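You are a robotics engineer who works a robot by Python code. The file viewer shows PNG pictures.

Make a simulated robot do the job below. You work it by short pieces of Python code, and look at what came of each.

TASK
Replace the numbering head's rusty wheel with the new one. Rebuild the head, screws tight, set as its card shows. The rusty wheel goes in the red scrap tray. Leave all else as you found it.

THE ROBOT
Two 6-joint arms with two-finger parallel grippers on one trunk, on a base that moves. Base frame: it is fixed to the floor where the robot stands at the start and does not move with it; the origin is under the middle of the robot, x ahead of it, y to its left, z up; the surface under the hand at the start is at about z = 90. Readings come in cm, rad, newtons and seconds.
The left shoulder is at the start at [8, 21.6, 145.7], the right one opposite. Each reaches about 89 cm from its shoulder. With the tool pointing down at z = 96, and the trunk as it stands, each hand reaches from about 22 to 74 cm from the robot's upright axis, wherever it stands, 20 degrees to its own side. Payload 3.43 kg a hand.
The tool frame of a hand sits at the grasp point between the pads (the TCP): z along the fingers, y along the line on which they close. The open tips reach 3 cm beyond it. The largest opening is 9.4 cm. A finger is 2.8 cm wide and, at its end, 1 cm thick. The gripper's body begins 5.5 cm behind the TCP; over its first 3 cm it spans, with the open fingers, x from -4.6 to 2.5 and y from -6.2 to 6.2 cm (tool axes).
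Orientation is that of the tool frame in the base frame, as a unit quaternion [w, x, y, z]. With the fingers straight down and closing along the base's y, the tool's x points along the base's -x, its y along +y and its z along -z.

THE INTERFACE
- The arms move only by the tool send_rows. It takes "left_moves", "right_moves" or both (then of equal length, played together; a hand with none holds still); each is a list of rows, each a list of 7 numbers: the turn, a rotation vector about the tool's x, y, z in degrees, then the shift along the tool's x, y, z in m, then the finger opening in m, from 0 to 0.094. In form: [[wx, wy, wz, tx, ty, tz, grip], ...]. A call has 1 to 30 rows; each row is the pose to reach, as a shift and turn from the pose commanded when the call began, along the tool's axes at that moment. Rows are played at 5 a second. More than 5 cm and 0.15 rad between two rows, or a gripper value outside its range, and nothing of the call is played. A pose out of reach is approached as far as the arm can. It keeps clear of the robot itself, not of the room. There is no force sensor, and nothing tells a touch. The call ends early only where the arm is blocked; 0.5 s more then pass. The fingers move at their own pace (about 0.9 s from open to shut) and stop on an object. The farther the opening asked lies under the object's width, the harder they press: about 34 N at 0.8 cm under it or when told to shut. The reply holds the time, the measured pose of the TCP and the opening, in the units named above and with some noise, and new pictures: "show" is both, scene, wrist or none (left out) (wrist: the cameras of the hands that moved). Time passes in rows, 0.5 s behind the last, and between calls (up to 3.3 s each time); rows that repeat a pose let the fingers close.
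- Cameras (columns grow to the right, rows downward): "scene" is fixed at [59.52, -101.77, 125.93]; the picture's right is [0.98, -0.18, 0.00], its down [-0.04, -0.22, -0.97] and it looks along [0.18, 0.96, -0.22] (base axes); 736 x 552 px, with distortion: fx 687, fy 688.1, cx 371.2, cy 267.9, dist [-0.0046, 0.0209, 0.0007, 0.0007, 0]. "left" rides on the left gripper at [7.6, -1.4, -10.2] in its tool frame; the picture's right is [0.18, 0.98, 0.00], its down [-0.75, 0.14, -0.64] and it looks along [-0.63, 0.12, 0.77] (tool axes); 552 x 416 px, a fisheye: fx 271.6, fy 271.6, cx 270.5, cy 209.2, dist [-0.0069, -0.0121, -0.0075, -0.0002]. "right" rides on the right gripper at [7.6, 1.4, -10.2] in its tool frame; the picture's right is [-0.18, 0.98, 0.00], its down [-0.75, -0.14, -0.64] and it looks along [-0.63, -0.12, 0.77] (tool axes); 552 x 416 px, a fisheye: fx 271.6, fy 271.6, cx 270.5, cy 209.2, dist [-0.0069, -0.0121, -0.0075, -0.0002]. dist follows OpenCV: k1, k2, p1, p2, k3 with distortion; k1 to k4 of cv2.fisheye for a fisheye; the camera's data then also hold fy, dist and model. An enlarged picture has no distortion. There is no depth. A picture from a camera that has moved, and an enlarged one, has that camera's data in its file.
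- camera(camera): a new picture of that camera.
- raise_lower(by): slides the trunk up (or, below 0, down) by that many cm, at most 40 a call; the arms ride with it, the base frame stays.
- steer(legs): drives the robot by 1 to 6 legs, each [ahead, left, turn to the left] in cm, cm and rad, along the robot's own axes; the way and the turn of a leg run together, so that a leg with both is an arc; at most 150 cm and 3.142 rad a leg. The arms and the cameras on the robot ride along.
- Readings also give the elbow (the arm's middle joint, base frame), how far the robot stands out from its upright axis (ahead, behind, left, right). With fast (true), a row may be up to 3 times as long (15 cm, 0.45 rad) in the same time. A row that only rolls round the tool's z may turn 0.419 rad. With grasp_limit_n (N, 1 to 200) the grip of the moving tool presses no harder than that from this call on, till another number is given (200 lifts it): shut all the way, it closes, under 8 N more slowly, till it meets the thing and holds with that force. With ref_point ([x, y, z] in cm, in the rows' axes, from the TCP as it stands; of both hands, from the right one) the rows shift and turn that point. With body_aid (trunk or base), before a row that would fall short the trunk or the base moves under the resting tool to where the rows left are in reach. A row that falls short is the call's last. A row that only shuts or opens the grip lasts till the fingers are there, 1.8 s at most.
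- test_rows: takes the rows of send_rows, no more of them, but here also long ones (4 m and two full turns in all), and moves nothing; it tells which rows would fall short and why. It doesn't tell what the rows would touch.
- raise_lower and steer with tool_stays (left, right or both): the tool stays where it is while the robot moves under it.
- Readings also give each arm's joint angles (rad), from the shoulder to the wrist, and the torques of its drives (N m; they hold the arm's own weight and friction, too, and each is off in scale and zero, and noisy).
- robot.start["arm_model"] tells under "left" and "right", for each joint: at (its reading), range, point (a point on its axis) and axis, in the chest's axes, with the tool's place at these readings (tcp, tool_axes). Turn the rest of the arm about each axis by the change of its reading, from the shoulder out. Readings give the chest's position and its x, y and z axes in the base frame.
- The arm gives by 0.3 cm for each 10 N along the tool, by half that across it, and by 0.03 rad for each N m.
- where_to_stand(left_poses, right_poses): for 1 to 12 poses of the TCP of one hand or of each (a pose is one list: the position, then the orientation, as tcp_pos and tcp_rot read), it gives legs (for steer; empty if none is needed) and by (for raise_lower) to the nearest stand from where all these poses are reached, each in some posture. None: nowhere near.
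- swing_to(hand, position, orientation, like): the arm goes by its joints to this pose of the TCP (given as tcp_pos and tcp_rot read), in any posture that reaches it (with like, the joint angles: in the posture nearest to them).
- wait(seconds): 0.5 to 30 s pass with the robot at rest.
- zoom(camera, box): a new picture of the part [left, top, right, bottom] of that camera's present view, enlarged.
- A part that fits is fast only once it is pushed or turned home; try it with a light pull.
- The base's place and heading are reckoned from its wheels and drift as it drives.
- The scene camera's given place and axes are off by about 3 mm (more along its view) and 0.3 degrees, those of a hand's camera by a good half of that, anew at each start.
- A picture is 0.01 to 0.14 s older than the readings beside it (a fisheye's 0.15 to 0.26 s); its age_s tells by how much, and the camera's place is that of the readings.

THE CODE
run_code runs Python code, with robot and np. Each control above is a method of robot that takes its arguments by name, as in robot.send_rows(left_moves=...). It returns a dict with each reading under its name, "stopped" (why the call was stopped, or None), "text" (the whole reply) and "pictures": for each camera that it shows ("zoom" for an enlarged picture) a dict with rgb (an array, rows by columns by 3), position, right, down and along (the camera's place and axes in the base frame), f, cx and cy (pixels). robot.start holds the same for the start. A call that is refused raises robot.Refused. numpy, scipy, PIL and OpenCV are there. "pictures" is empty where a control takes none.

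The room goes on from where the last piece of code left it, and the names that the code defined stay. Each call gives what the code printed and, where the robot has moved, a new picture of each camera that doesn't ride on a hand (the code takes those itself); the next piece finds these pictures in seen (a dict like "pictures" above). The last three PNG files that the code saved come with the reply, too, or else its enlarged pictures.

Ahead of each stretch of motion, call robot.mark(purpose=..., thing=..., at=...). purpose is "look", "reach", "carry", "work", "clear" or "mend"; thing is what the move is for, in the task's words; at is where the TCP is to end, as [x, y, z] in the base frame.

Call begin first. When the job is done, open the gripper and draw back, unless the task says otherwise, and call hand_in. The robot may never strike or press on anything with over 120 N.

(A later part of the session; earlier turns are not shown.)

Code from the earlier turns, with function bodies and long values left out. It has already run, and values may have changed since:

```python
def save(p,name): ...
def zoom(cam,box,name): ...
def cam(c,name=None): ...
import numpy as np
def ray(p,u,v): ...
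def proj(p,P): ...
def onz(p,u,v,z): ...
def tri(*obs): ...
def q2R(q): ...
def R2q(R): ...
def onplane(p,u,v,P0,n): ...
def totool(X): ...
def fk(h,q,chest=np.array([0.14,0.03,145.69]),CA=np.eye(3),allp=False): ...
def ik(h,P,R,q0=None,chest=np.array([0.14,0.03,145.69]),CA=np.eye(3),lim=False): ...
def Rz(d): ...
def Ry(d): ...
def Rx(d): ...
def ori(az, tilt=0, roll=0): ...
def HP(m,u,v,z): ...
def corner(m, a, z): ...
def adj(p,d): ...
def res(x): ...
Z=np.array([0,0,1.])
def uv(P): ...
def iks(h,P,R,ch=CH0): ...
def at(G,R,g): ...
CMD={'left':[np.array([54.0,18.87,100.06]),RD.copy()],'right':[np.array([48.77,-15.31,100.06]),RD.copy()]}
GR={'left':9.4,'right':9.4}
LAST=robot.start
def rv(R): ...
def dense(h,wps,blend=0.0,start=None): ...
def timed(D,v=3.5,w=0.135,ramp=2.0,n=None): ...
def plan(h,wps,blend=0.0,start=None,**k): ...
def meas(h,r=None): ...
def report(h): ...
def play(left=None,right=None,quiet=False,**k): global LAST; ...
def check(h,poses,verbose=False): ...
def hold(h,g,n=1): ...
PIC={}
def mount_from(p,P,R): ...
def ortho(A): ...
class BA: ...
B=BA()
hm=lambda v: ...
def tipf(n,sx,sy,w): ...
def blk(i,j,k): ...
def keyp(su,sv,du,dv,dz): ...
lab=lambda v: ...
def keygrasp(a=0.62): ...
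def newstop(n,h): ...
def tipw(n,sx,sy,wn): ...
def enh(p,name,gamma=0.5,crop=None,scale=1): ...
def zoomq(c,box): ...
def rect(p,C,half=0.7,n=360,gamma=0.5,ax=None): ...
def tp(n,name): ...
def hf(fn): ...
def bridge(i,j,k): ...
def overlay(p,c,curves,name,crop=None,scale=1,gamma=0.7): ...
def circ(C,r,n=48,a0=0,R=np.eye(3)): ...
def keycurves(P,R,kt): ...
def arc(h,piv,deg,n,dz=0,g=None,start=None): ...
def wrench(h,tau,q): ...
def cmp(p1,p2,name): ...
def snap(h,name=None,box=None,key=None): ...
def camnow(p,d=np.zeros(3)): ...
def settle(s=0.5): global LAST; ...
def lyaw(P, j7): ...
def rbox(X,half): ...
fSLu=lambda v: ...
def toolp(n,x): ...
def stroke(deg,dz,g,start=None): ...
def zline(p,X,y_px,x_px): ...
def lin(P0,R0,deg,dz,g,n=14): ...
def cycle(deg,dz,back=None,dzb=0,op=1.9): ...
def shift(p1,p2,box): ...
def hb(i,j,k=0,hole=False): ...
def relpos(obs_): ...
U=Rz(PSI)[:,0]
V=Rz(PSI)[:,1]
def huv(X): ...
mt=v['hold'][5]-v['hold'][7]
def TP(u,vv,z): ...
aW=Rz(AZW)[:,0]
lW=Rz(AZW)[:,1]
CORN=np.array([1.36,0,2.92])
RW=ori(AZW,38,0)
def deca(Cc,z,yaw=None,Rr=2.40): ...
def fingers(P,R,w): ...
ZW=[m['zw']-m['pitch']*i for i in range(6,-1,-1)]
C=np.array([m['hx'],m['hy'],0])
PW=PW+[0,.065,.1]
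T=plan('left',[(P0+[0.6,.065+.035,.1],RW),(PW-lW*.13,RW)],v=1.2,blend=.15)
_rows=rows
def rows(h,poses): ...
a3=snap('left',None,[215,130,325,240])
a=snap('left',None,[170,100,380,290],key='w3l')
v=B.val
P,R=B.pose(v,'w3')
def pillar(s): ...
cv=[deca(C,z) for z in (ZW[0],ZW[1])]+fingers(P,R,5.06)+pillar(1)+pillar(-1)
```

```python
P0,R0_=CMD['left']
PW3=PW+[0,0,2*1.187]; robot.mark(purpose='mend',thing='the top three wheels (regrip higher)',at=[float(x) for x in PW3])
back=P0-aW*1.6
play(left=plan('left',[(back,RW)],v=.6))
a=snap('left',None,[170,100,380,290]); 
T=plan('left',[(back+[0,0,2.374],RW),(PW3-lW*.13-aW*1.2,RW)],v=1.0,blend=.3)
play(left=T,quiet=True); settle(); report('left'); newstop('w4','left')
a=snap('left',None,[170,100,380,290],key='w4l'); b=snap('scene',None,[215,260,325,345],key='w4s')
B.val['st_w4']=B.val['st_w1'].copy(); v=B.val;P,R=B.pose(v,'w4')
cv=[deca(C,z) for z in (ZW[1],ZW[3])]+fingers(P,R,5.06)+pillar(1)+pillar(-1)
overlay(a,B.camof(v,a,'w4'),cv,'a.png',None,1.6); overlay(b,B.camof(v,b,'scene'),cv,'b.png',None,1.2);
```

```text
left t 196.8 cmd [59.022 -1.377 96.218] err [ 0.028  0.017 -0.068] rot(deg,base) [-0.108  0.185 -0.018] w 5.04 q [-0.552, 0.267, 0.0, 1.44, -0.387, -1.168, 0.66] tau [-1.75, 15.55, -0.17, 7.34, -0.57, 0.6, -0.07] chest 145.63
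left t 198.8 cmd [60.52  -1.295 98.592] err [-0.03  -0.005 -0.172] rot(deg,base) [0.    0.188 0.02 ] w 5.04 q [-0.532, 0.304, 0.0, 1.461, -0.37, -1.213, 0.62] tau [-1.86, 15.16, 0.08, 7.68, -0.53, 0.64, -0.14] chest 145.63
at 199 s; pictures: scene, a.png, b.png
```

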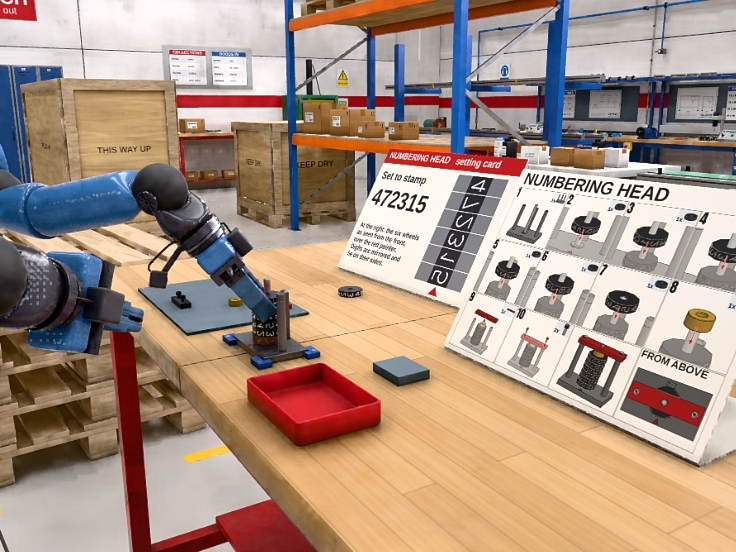

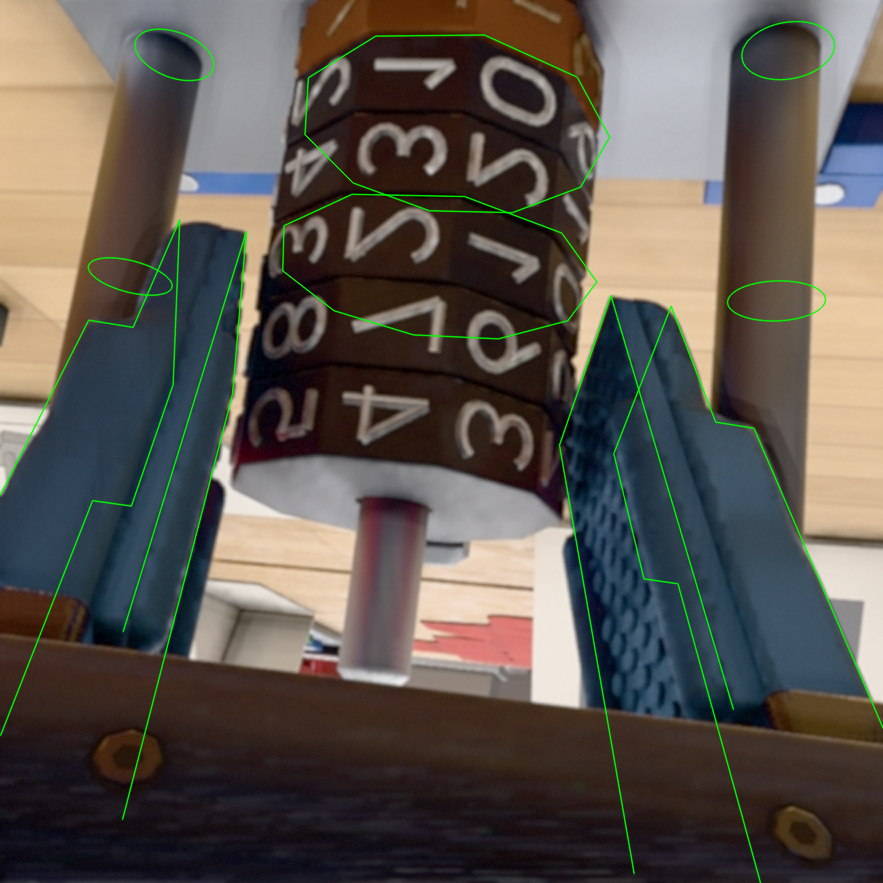

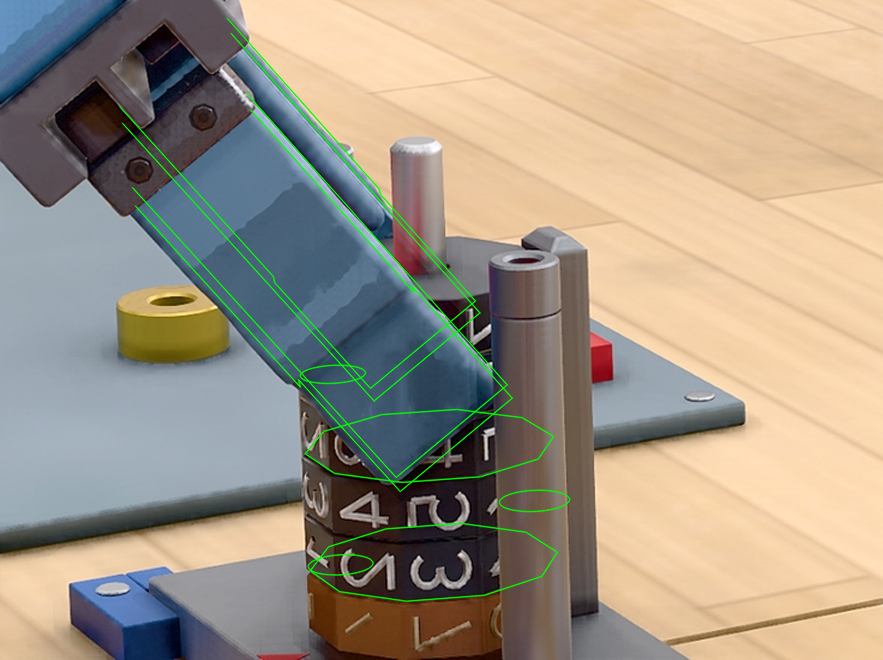

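```python
def latoff(c_,items):
    # items: (3D point on an upright axis, pixel on that axis in the picture) -> sideways offset of the thing from where predicted (along camera right, level)
    out=[]
    for X,px in items:
        o,r=ray(c_,*px); n=np.cross(Z,r); n/=np.linalg.norm(n)
        out.append(float((o-X)@n))
    return np.array(out)   # + : the thing appears left of prediction
c_=B.camof(v,a,'w4')
print(latoff(c_,[(C+V*4.903,(776.5/1.6,50/1.6)),(C+V*4.903,(765.5/1.6,300/1.6)),(C-V*4.903,(160/1.6,65/1.6)),(C-V*4.903,(134/1.6,240/1.6)),(C,(376/1.6,655/1.6)),(C,(393/1.6,510/1.6))]))
c1=B.camof(v,PIC['w1l2'],'w1'); print('w1',latoff(c1,[(C-U*2.6,(352/1.5,78/1.5))]),'w4 R pose',B.val['st_w4'])
c3=B.camof(v,PIC['w3l'],'w3'); print('w3',latoff(c3,[(C+V*4.903,(775/1.6,210/1.6)),(C-V*4.903,(131/1.6,200/1.6))]))
print((CMD['left'][0]-C)@lW,(B.pose(v,'w4')[0]-C)@lW)
```

```text
[-0.144 -0.127 -0.185 -0.046 -0.136 -0.161]
w1 [0.013] w4 R pose [ 0.032 -0.048 -0.11  -0.004  0.002 -0.003]
w3 [-0.101 -0.189]
-0.08137996585138953 -0.13082361076556526
at 199 s; pictures: none, as the robot has not moved
```

```python
PWc=PW3-lW*.14   # commanded pose that is centred on the wheels
P0,R0_=CMD['left']
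robot.mark(purpose='reach',thing='the top three wheels',at=[float(x) for x in PWc])
play(left=plan('left',[(P0-lW*.12+aW*.15,RW),(PWc-lW*.11,RW)],v=.45))
a=snap('left','a.png',[170,100,380,290]); b=snap('scene','b.png',[215,260,325,345])
```

```text
left t 200.0 cmd [61.725 -1.35  98.592] err [-0.055  0.06  -0.132] rot(deg,base) [-0.003  0.296  0.021] w 5.05 q [-0.52, 0.337, 0.0, 1.414, -0.365, -1.197, 0.613] tau [-2.1, 17.62, -0.52, 7.55, -0.51, 0.85, -0.07] chest 145.63
at 200 s; pictures: scene, a.png, b.png
```

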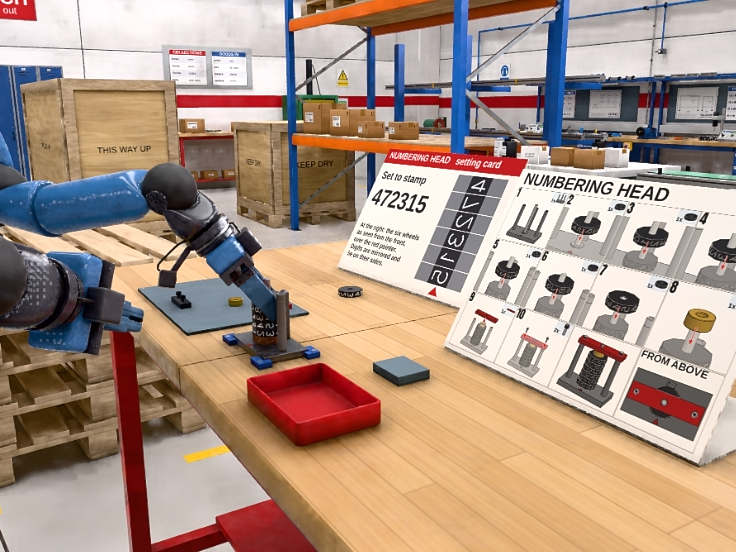

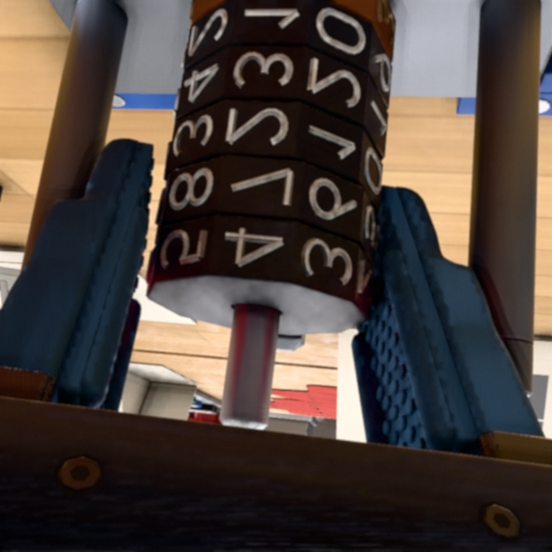

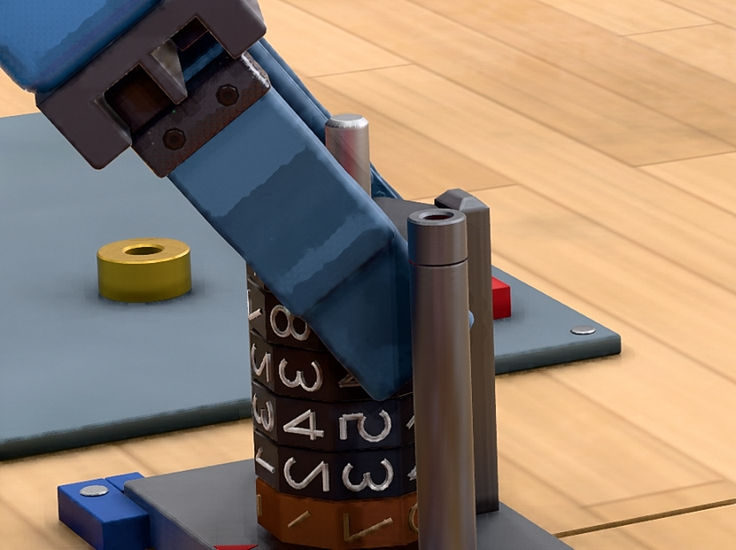

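```python
play(left=[(PWc-lW*.05,RW,4.7),(PWc,RW,0.),(PWc,RW,0.)])
snap('left',None,[170,100,380,290],key='top_on'); snap('scene',None,[215,260,325,345],key='top_on_s')
PA=np.r_[at(np.r_[58.4,15.3,0]+aW*.3,RW,CORN)[:2],PWc[2]-(ZW[3]-mt)]
robot.mark(purpose='carry',thing='the top three wheels to the mat',at=[float(x) for x in PA])
play(left=plan('left',[(PWc+[0,0,1.5],RW)],v=.5))
a=snap('left','a.png',[170,100,380,290]); b=snap('scene','b.png',[215,250,325,335])
```

```text
left t 201.1 cmd [61.719 -1.24  98.592] err [-0.069  0.02  -0.042] rot(deg,base) [0.    0.188 0.02 ] w 4.84 q [-0.52, 0.337, 0.0, 1.414, -0.367, -1.199, 0.613] tau [-2.0, 17.06, -0.21, 7.66, -0.44, 0.6, -0.25] chest 145.63
left t 202.4 cmd [ 61.719  -1.24  100.092] err [-0.029  0.01  -0.262] rot(deg,base) [-0.003  0.296  0.021] w 4.84 q [-0.518, 0.34, 0.0, 1.452, -0.358, -1.237, 0.593] tau [0.04, 19.49, -0.18, 9.38, -1.11, 1.18, -0.2] chest 145.6
at 202 s; pictures: scene, a.png, b.png
```

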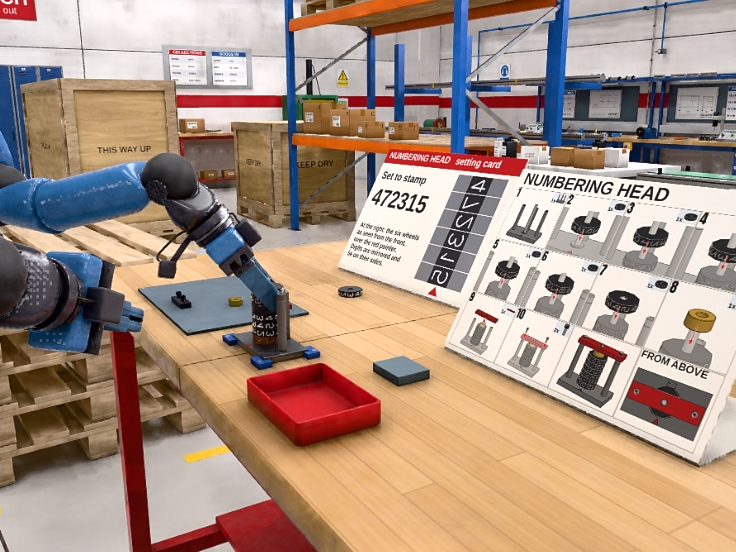

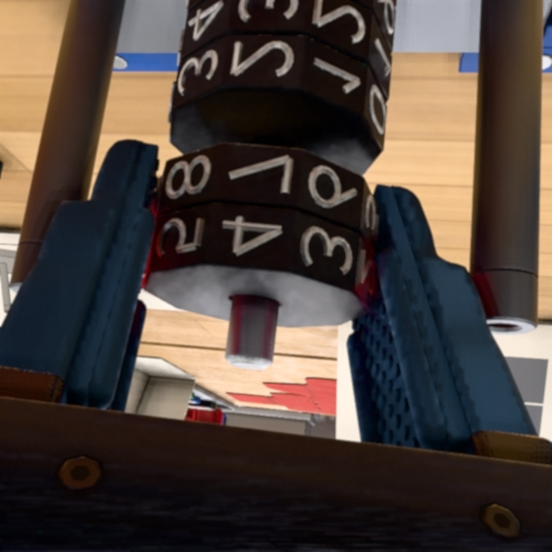

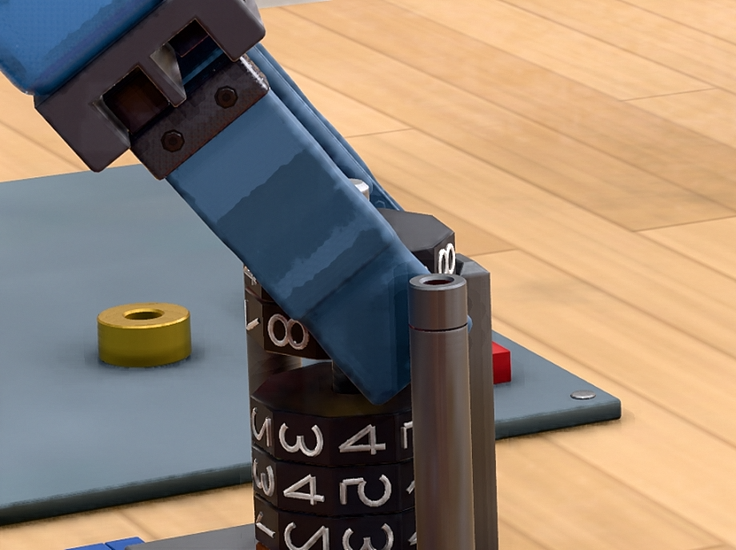

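```python
robot.mark(purpose='mend',thing='the top two wheels (regrip higher)',at=[float(x) for x in PWc+[0,0,1.187]])
play(left=plan('left',[(PWc+[0,0,.03],RW)],v=.6)+[(PWc+[0,0,.03],RW,5.3)])
PW5=PWc+[0,0,1.187-.06]
play(left=plan('left',[(PW5,RW)],v=.6)+[(PW5,RW,0.)])
snap('left',None,[170,100,380,290],key='top_on'); snap('scene',None,[215,260,325,345],key='top_on_s')
robot.mark(purpose='carry',thing='the top two wheels to the mat',at=[float(x) for x in PA])
play(left=plan('left',[(PW5+[0,0,1.5],RW)],v=.5))
a=snap('left','a.png',[170,100,380,290]); b=snap('scene','b.png',[215,250,325,335])
```

```text
left t 204.2 cmd [61.719 -1.24  98.622] err [-0.019  0.02  -0.102] rot(deg,base) [-0.037  0.187  0.128] w 5.26 q [-0.52, 0.339, 0.0, 1.412, -0.367, -1.197, 0.614] tau [-1.25, 17.24, -0.41, 7.43, -0.53, 0.57, -0.06] chest 145.6
left t 206.3 cmd [61.719 -1.24  99.719] err [-0.009  0.06  -0.019] rot(deg,base) [0.034 0.189 0.274] w 4.81 q [-0.52, 0.34, 0.0, 1.443, -0.365, -1.229, 0.602] tau [-2.89, 16.07, -0.1, 7.45, -0.2, 0.59, -0.04] chest 145.63
left t 207.6 cmd [ 61.719  -1.24  101.219] err [-0.059  0.11  -0.399] rot(deg,base) [0.031 0.297 0.275] w 4.81 q [-0.518, 0.346, 0.0, 1.478, -0.358, -1.267, 0.586] tau [-1.83, 20.65, -0.4, 9.44, -0.89, 1.61, -0.06] chest 145.73
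at 208 s; pictures: scene, a.png, b.png
```

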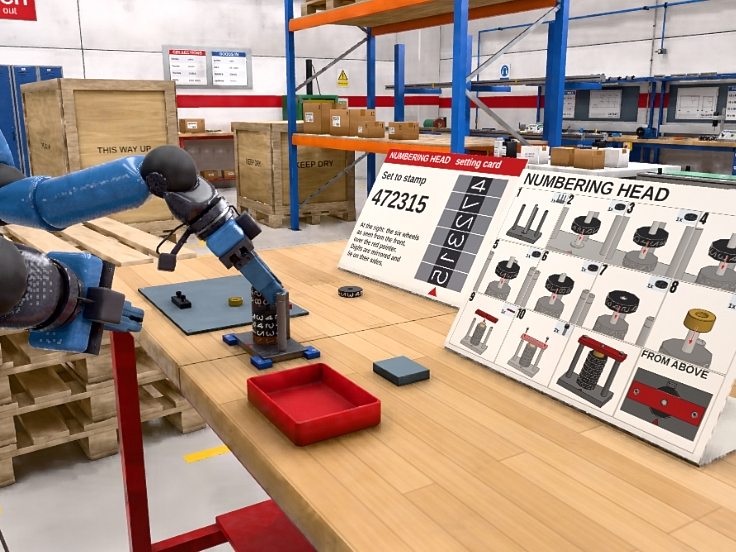

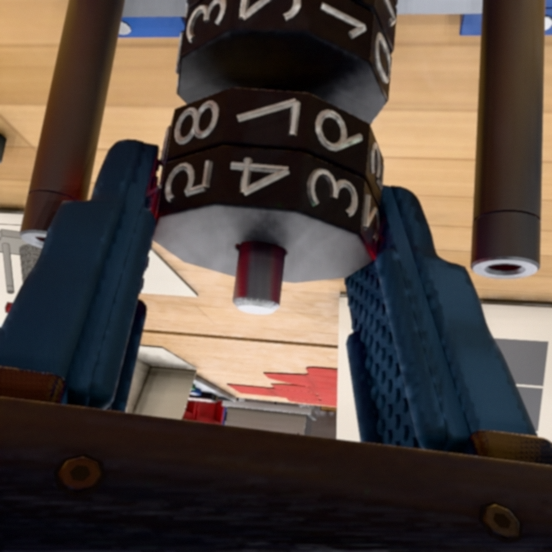

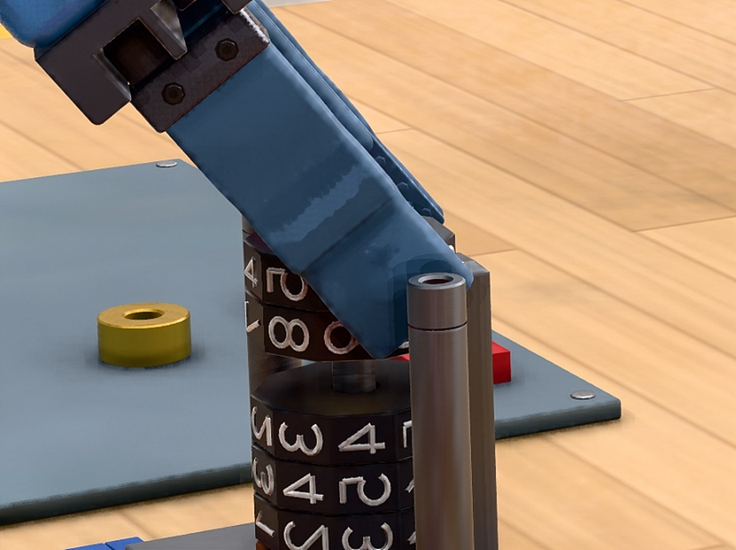

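```python
P,R=meas('left'); P=CMD['left'][0]+[0,.1,-.3]; R=CMD['left'][1]
c_=B.camof(v,a,'x',(P,R),'left')
cv=[deca(C,ZW[4]+1.25),deca(C,ZW[6]+1.25),deca(C,ZW[4])]+fingers(P,R,4.81)
overlay(a,c_,cv,'a.png',[100,0,450,350],2.5)
a5=snap('left',None,[215,130,335,240]); enh(a5,'b.png',.5,None,1.6)
```

```text
at 208 s; pictures: a.png, b.png
```

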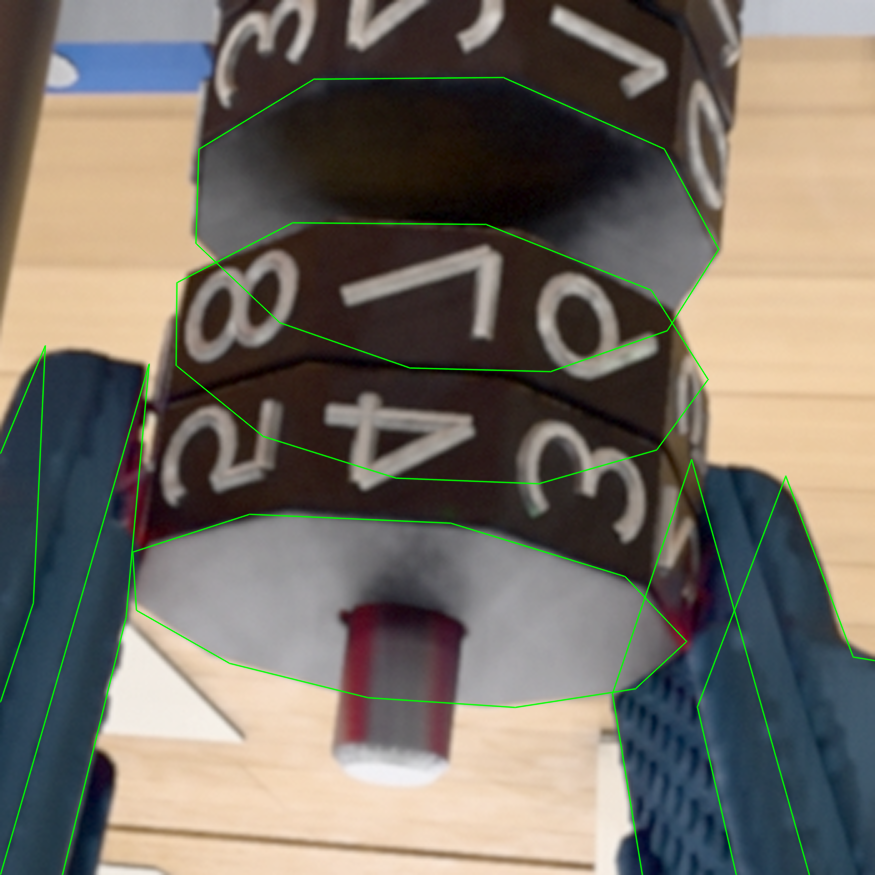

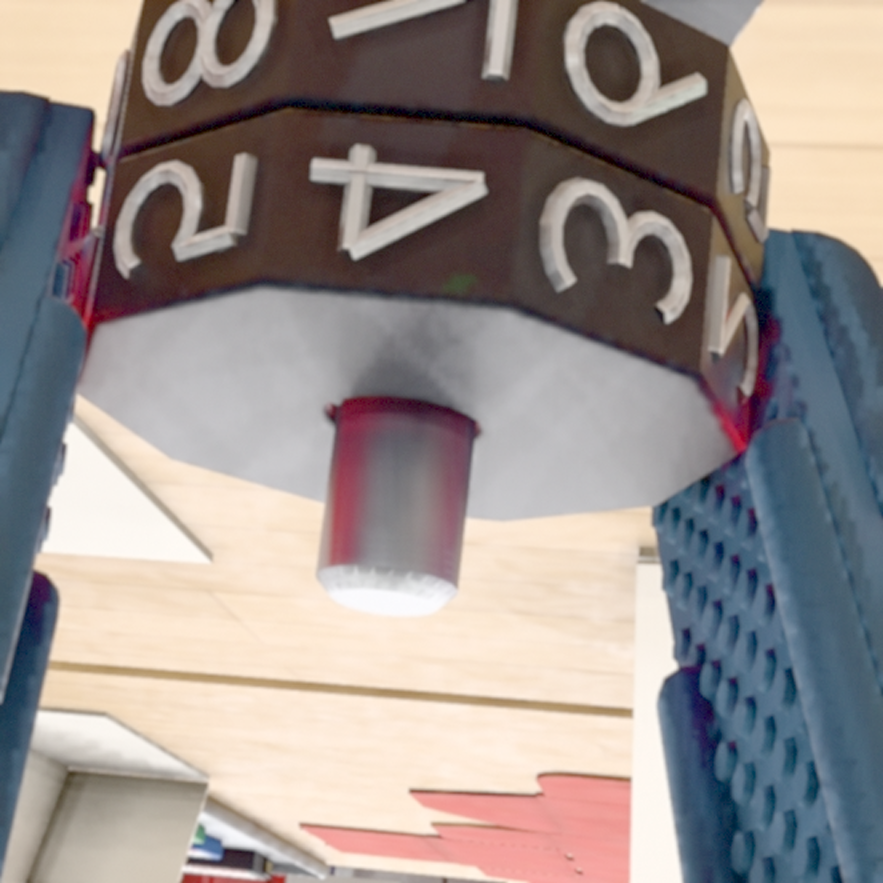

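```python
def Pgrasp(k): return PWc+[0,0,ZW[k]-ZW[3]-.06]
def Pmat(u,vv): return Pgrasp(3)+(TP(u,vv,0)-C)+[0,0,mt-ZW[3]]
PA,PBl,PC=Pmat(62.5,-6.8),Pmat(56.8,-6.8),Pmat(51.2,-6.8); print(PA,PBl,PC,iks('left',PC,RW),iks('left',PC+[0,0,3],RW))
ZTOP=Pgrasp(4)[2]+(102.0-ZW[4])+.15; print(ZTOP)
play(left=plan('left',[(np.r_[PW5[:2]+[0,-.06],ZTOP],RW)],v=1.0))
a=snap('left','a.png',[170,100,380,290],key='top_up'); b=snap('scene','b.png',[215,225,325,310],key='top_up_s')
```

```text
[60.329 16.076 94.134] [55.012 14.021 94.134] [49.789 12.002 94.134] (array([-0.337, -0.129,  0.   ,  1.847, -0.266, -1.107,  0.437]), 'ok', np.float64(0.72)) (array([-0.337, -0.123,  0.   ,  1.935, -0.255, -1.198,  0.41 ]), 'ok', np.float64(0.63))
105.58602998153674
left t 209.3 cmd [ 61.719  -1.3   105.586] err [ 0.091 -0.04  -0.046] rot(deg,base) [-0.037  0.187  0.128] w 4.79 q [-0.522, 0.372, 0.0, 1.583, -0.349, -1.388, 0.541] tau [-0.93, 18.67, 0.06, 8.07, -0.72, 0.81, -0.1] chest 145.73
at 209 s; pictures: scene, a.png, b.png
```

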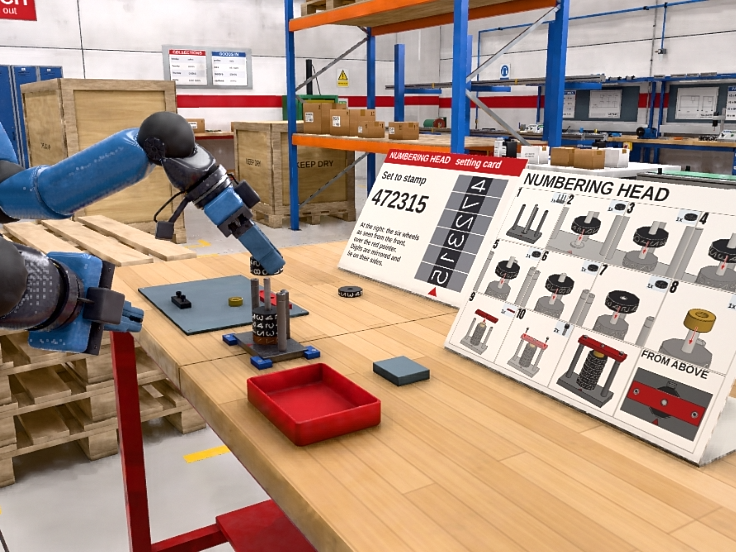

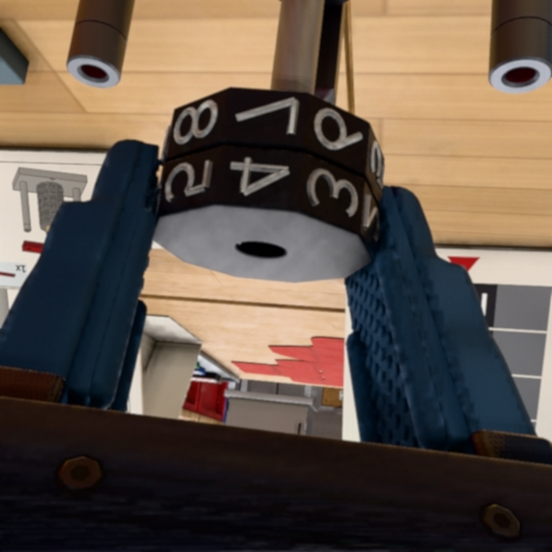

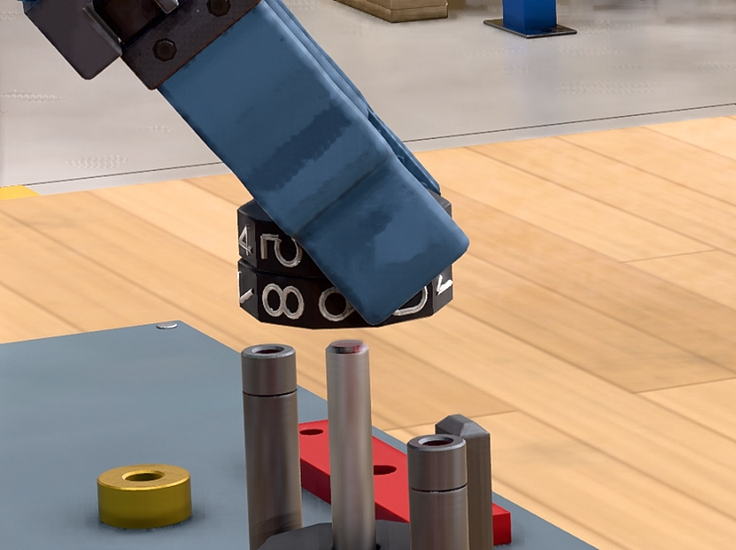

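```python
def setdown(Pm,what,R=None,via=None,op=5.9):
    R=RW if R is None else R
    P0=CMD['left'][0]
    via=via or [(np.r_[P0[0]+(Pm[0]-P0[0])*.5,10.0,P0[2]-.2],R)]
    T=plan('left',via+[(Pm+[0,0,3],R),(Pm+[0,0,.6],R)],blend=1.0,v=2.2)
    T+=plan('left',[(Pm+[0,0,.02],R)],start=T[-1],v=.35)
    check('left',T); robot.mark(purpose='carry',thing=what+' to the mat',at=[float(x) for x in Pm]); play(left=T)
    robot.mark(purpose='clear',thing=what+' (left on the mat)',at=[float(x) for x in Pm-aW*3+[0,0,3]])
    play(left=hold('left',op),quiet=True)
def pregrasp(k,what,w=5.2,back=3.6):
    P0,R0=CMD['left']; Pg=Pgrasp(k); pre=Pg-aW*back-lW*.1
    T=plan('left',[(P0-R0[:,2]*3.6+[0,0,.8],R0),(np.r_[min(P0[0]-2.5,53.5),7.0,max(pre[2],97.5)],RW),(pre-aW*3.2+[0,.3,0],RW),(pre,RW)],blend=.7,v=3)
    g0=GR['left']; T=[(P,R,g0 if i<3 else w) for i,(P,R,g) in enumerate(T)]
    check('left',T); robot.mark(purpose='reach',thing=what,at=[float(x) for x in Pg]); play(left=T,quiet=True); settle(); report('left')
def lookW(k,off=np.array([0,0,-.1])):
    a=snap('left',None,[170,70,380,260]); P,R=CMD['left']
    P=P+off+lW*((C-PWc)@lW)   # PWc is taken as centred
    c_=B.camof(v,a,'x',(P,R),'left')
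    cv=[deca(C,z) for z in (ZW[k],ZW[min(k+2,6)])]+fingers(P,R,GR['left'])+pillar(1)+pillar(-1)+[circ(np.r_[C[:2],101.05],.5)]
    overlay(a,c_,cv,'a.png',None,1.6); return a,c_
setdown(PA,'the top two wheels')
snap('left',None,[170,100,380,290],key='A_mat')
pregrasp(2,'the middle two wheels',back=4.2)
a,c_=lookW(2); snap('scene','b.png',[170,260,310,365]);
```

```text
check left 17 rows; margin 0.619 err 0.0 max dq 0.06 end q [-0.154  0.127  0.     1.561 -0.149 -1.04   0.241]
left t 213.1 cmd [60.329 16.076 94.154] err [ 0.151 -0.126 -0.144] rot(deg,base) [-0.037  0.187  0.128] w 4.79 q [-0.155, 0.126, 0.0, 1.564, -0.152, -1.044, 0.244] tau [-2.04, 13.6, -0.26, 8.33, -0.45, 1.1, -0.01] chest 145.73
check left 11 rows; margin 0.757 err 0.0 max dq 0.09 end q [-0.572  0.236  0.     1.517 -0.395 -1.216  0.663]
left t 217.1 cmd [57.53  -1.569 97.345] err [-0.06   0.029 -0.115] rot(deg,base) [-0.037  0.187  0.128] w 5.2 q [-0.572, 0.237, 0.0, 1.517, -0.396, -1.218, 0.665] tau [-1.03, 15.03, -0.33, 7.53, -0.59, 0.54, -0.12] chest 145.64
at 217 s; pictures: scene, a.png, b.png
```

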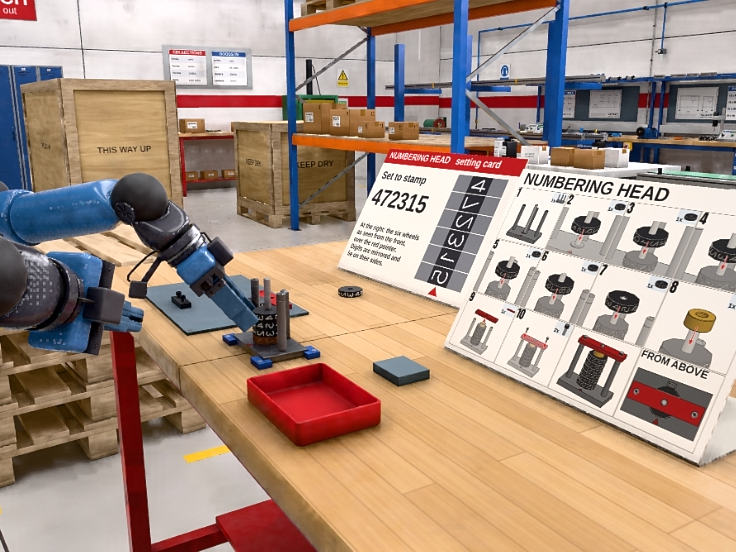

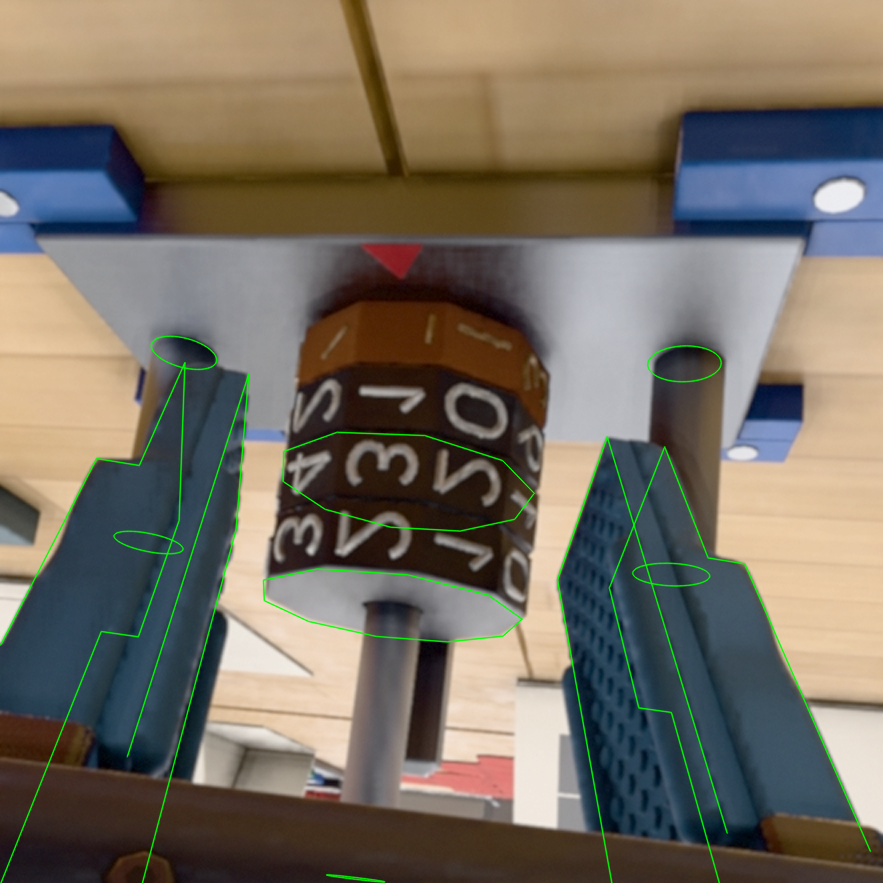

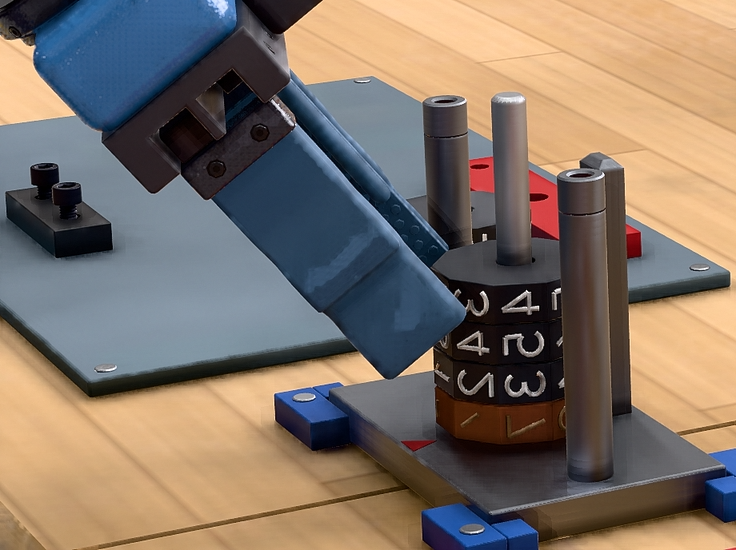

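```python
def takeoff(k,what,corr=0.0):
    Pg=Pgrasp(k)
    play(left=plan('left',[(Pg-lW*(.1-corr),RW)],v=1.1))
    P,R=meas('left')
    if (CMD['left'][0]-P)@aW>.3: print('blocked'); return False
    play(left=[(Pg,RW,4.7),(Pg,RW,0.)])
    snap('left',None,[170,100,380,290],key='on%d'%k)
    robot.mark(purpose='carry',thing=what,at=[float(x) for x in np.r_[Pg[:2],ZTOP]])
    play(left=plan('left',[(Pg+[0,0,1.6],RW)],v=.6))
    snap('left','a.png',[170,100,380,290]); snap('scene','b.png',[215,260,325,345]); return True
takeoff(2,'the middle two wheels off the spindle',.02)
```

```text
left t 218.6 cmd [61.723 -1.32  97.345] err [ 0.037 -0.04  -0.105] rot(deg,base) [0.071 0.19  0.165] w 5.19 q [-0.522, 0.34, 0.0, 1.368, -0.377, -1.159, 0.632] tau [-1.33, 16.52, -0.44, 7.58, -0.37, 0.69, -0.15] chest 145.64
left t 219.8 cmd [61.719 -1.24  97.345] err [ 0.061  0.14  -0.045] rot(deg,base) [0.176 0.301 0.204] w 4.75 q [-0.52, 0.339, 0.0, 1.372, -0.377, -1.162, 0.63] tau [-2.67, 17.78, -0.41, 8.53, -0.3, 1.1, -0.03] chest 145.55
left t 221.0 cmd [61.719 -1.24  98.945] err [ 0.101  0.02  -0.185] rot(deg,base) [0.285 0.304 0.241] w 4.71 q [-0.52, 0.34, 0.0, 1.415, -0.37, -1.206, 0.611] tau [-2.39, 17.94, -0.16, 8.92, -0.28, 1.12, -0.15] chest 145.55
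at 221 s; pictures: scene, a.png, b.png
```

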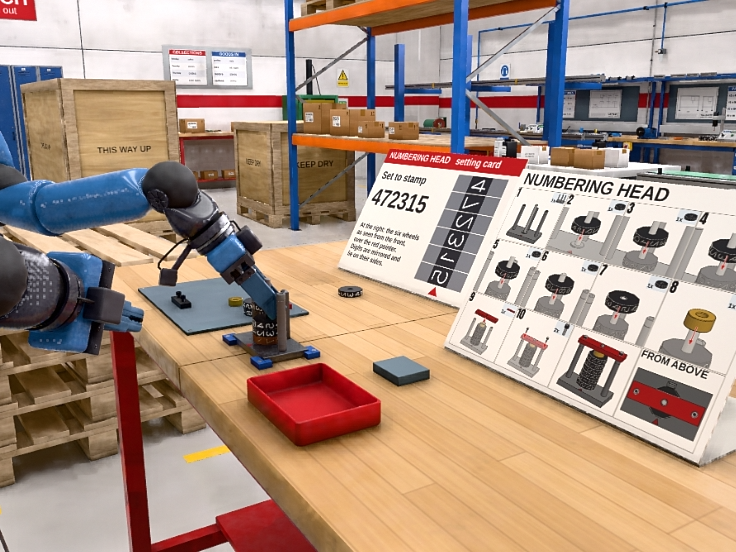

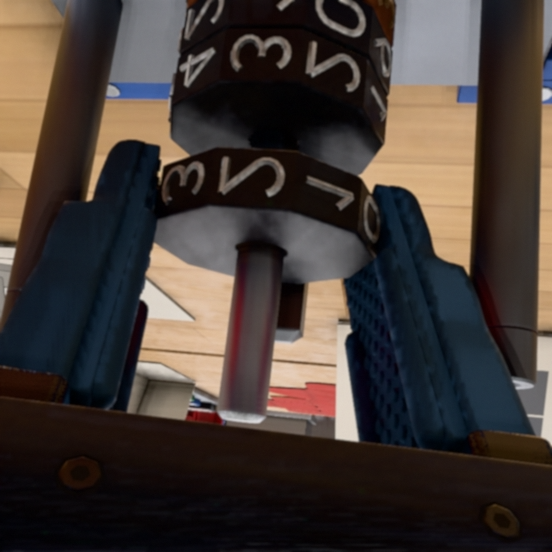

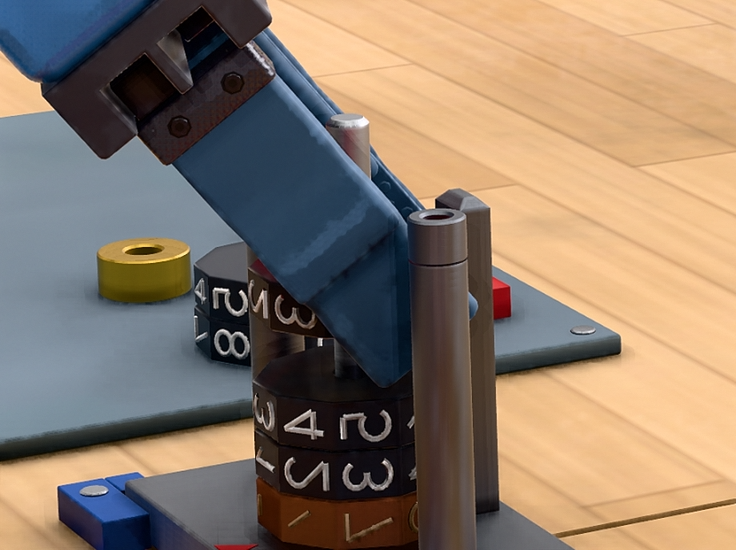

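```python
Pg=Pgrasp(2); robot.mark(purpose='mend',thing='fourth wheel (regrip at the fingertips)',at=[float(x) for x in Pgrasp(3)])
play(left=plan('left',[(Pg+[0,0,.03],RW)],v=.6)+[(Pg+[0,0,.03],RW,5.2)],quiet=True)
Pg=Pgrasp(3)
play(left=plan('left',[(Pg,RW)],v=.6)+[(Pg,RW,0.)])
snap('left',None,[170,100,380,290],key='on3')
robot.mark(purpose='carry',thing='fourth wheel off the spindle',at=[float(x) for x in np.r_[Pg[:2],ZTOP]])
play(left=plan('left',[(np.r_[Pg[:2]+[0,-.02],ZTOP]-[0,0,3.5],RW)],v=1.0))
snap('left','a.png',[170,100,380,290]); snap('scene','b.png',[215,250,325,335]);
```

```text
left t 225.5 cmd [61.719 -1.24  98.532] err [-0.019  0.03  -0.232] rot(deg,base) [0.112 0.045 0.059] w 4.66 q [-0.52, 0.337, 0.0, 1.41, -0.372, -1.194, 0.614] tau [-1.26, 18.6, -0.45, 8.87, -0.74, 1.02, -0.07] chest 145.62
left t 227.0 cmd [ 61.719  -1.26  102.086] err [ 0.071  0.05  -0.216] rot(deg,base) [0.112 0.045 0.059] w 4.66 q [-0.52, 0.349, 0.0, 1.503, -0.36, -1.295, 0.576] tau [-2.86, 19.84, -0.46, 9.0, -0.36, 1.37, 0.0] chest 145.62
at 227 s; pictures: scene, a.png, b.png
```

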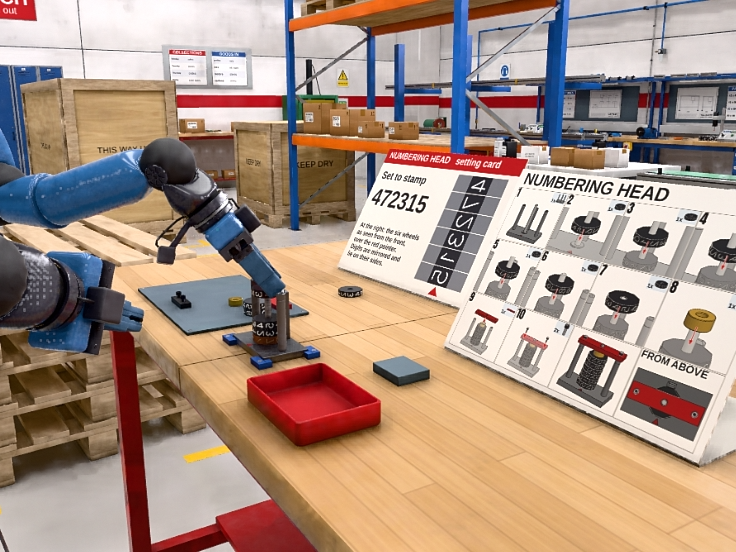

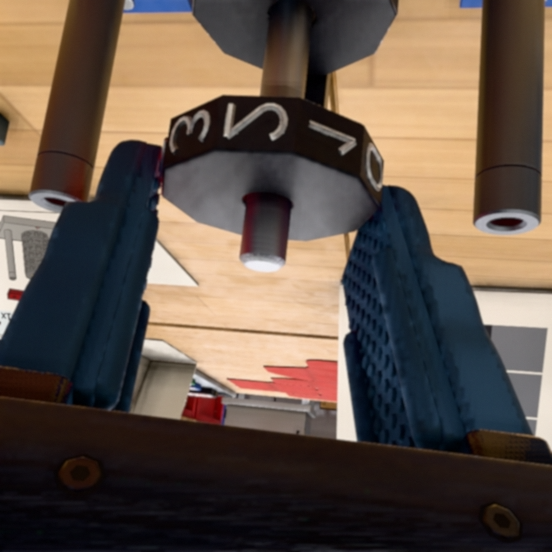

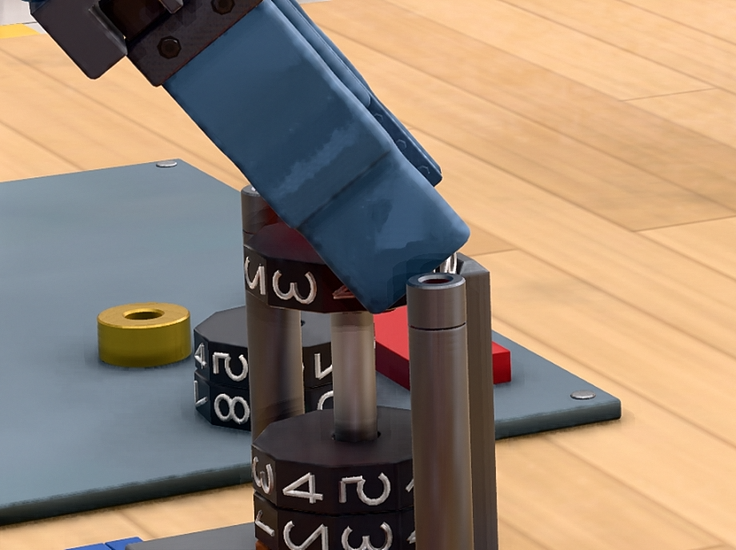

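```python
play(left=plan('left',[(np.r_[CMD['left'][0][:2],ZTOP],RW)],v=1.3),quiet=True)
snap('left',None,[170,100,380,290],key='up3'); snap('scene','c.png',[215,225,325,310],key='up3_s')
setdown(PBl,'fourth wheel')
snap('left',None,[170,100,380,290],key='B_mat')
pregrasp(2,'third wheel',back=4.2)
a,c_=lookW(2); snap('scene','b.png',[170,260,310,365]);
```

```text
check left 17 rows; margin 0.596 err 0.0 max dq 0.06 end q [-0.235 -0.007  0.     1.723 -0.2   -1.082  0.326]
left t 232.2 cmd [55.012 14.021 94.154] err [ 0.208 -0.091  0.086] rot(deg,base) [0.221 0.048 0.096] w 4.66 q [-0.237, -0.003, 0.0, 1.723, -0.206, -1.086, 0.33] tau [-1.65, 10.96, -0.38, 8.69, -0.42, 0.92, -0.12] chest 145.62
check left 10 rows; margin 0.689 err 0.0 max dq 0.08 end q [-0.572  0.236  0.     1.52  -0.395 -1.219  0.662]
left t 236.6 cmd [57.53  -1.569 97.345] err [ 0.16   0.099 -0.135] rot(deg,base) [0.183 0.047 0.205] w 5.18 q [-0.572, 0.237, 0.0, 1.517, -0.398, -1.216, 0.665] tau [-1.58, 14.74, -0.16, 7.8, -0.55, 0.56, -0.08] chest 145.62
at 237 s; pictures: scene, c.png, a.png, b.png
```

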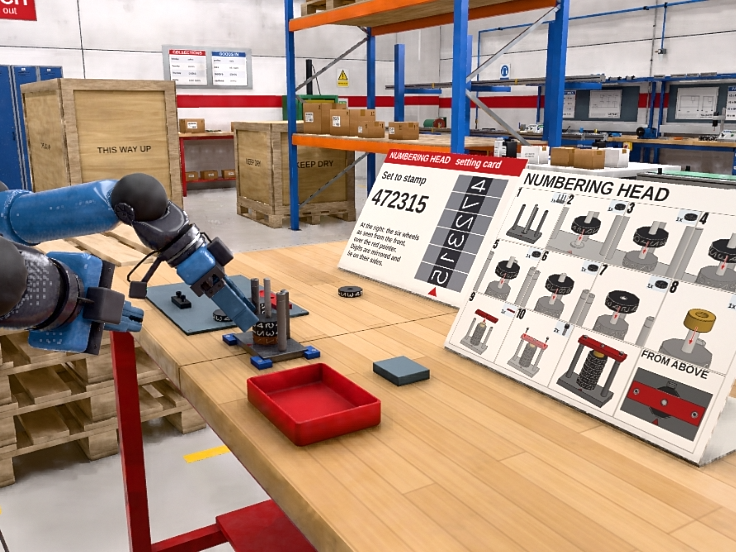

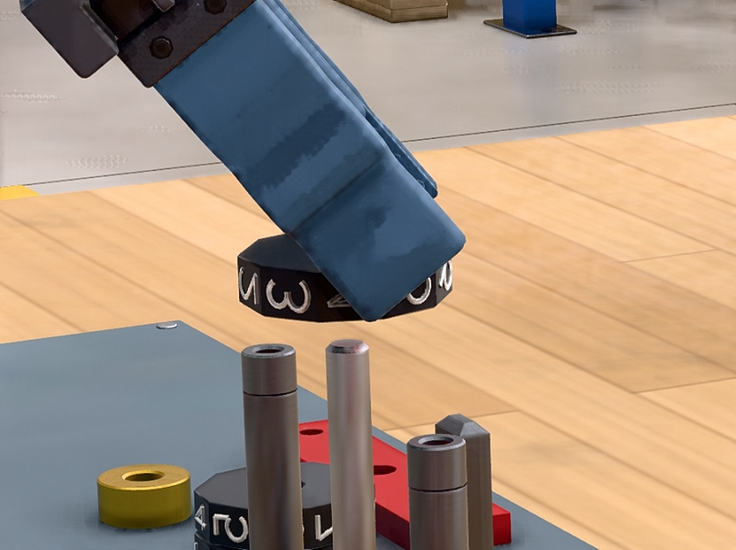

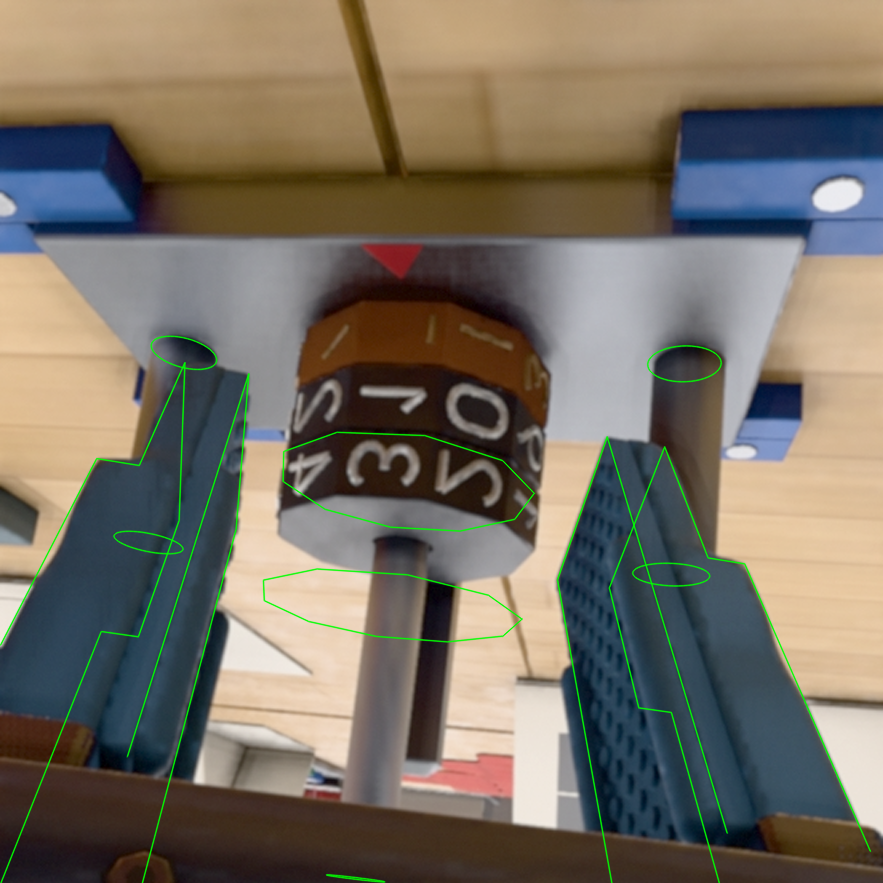

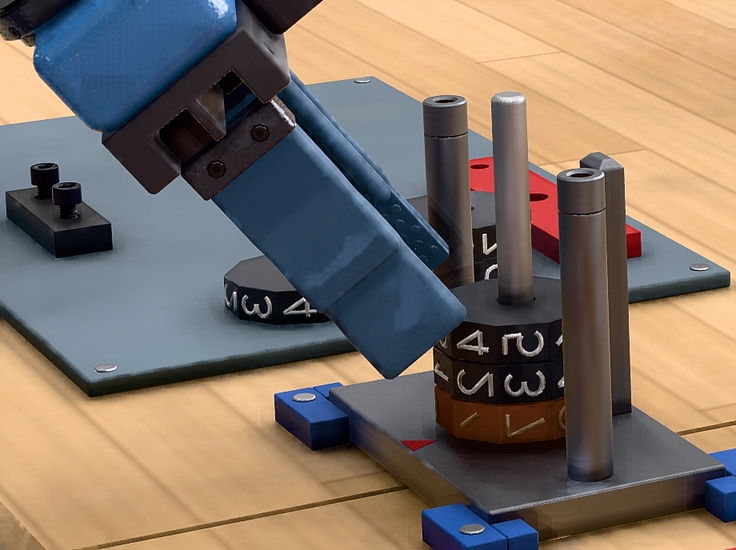

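```python
def takeoff(k,what,corr=0.02,Pg=None,R=None,ztop=None):
    Pg=Pgrasp(k) if Pg is None else Pg; R=RW if R is None else R; ztop=ZTOP if ztop is None else ztop
    play(left=plan('left',[(Pg-lW*(.1-corr),R)],v=1.1))
    if (CMD['left'][0]-meas('left')[0])@aW>.3: raise RuntimeError('blocked')
    play(left=[(Pg,R,4.7),(Pg,R,0.)])
    if not 4.45<LAST['left_gripper_width']<4.85: raise RuntimeError('width')
    snap('left',None,[170,100,380,290],key='on%d'%k)
    robot.mark(purpose='carry',thing=what+' off the spindle',at=[float(x) for x in np.r_[Pg[:2],ztop]])
    play(left=plan('left',[(np.r_[Pg[:2]+[0,-.02],ztop],R)],v=1.2))
    snap('left','a.png',[170,100,380,290],key='up%d'%k); snap('scene','b.png',[215,225,325,310],key='up%d_s'%k)
takeoff(2,'third wheel')
```

```text
left t 238.2 cmd [61.723 -1.32  97.345] err [-0.023 -0.01  -0.035] rot(deg,base) [ 0.15   0.046 -0.049] w 5.18 q [-0.522, 0.337, 0.0, 1.374, -0.379, -1.159, 0.632] tau [-0.9, 16.65, -0.15, 7.38, -0.43, 0.6, -0.19] chest 145.62
left t 239.3 cmd [61.719 -1.24  97.345] err [ 0.001  0.01  -0.035] rot(deg,base) [0.183 0.047 0.205] w 4.67 q [-0.52, 0.335, 0.0, 1.377, -0.377, -1.162, 0.628] tau [-1.11, 17.77, -0.3, 7.77, -0.68, 0.8, -0.15] chest 145.62
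left t 241.3 cmd [ 61.719  -1.26  105.586] err [ 0.041 -0.07  -0.126] rot(deg,base) [0.183 0.047 0.205] w 4.66 q [-0.522, 0.372, 0.0, 1.585, -0.351, -1.391, 0.539] tau [-1.67, 18.13, -0.09, 7.43, -0.69, 0.71, -0.05] chest 145.62
at 241 s; pictures: scene, a.png, b.png
```

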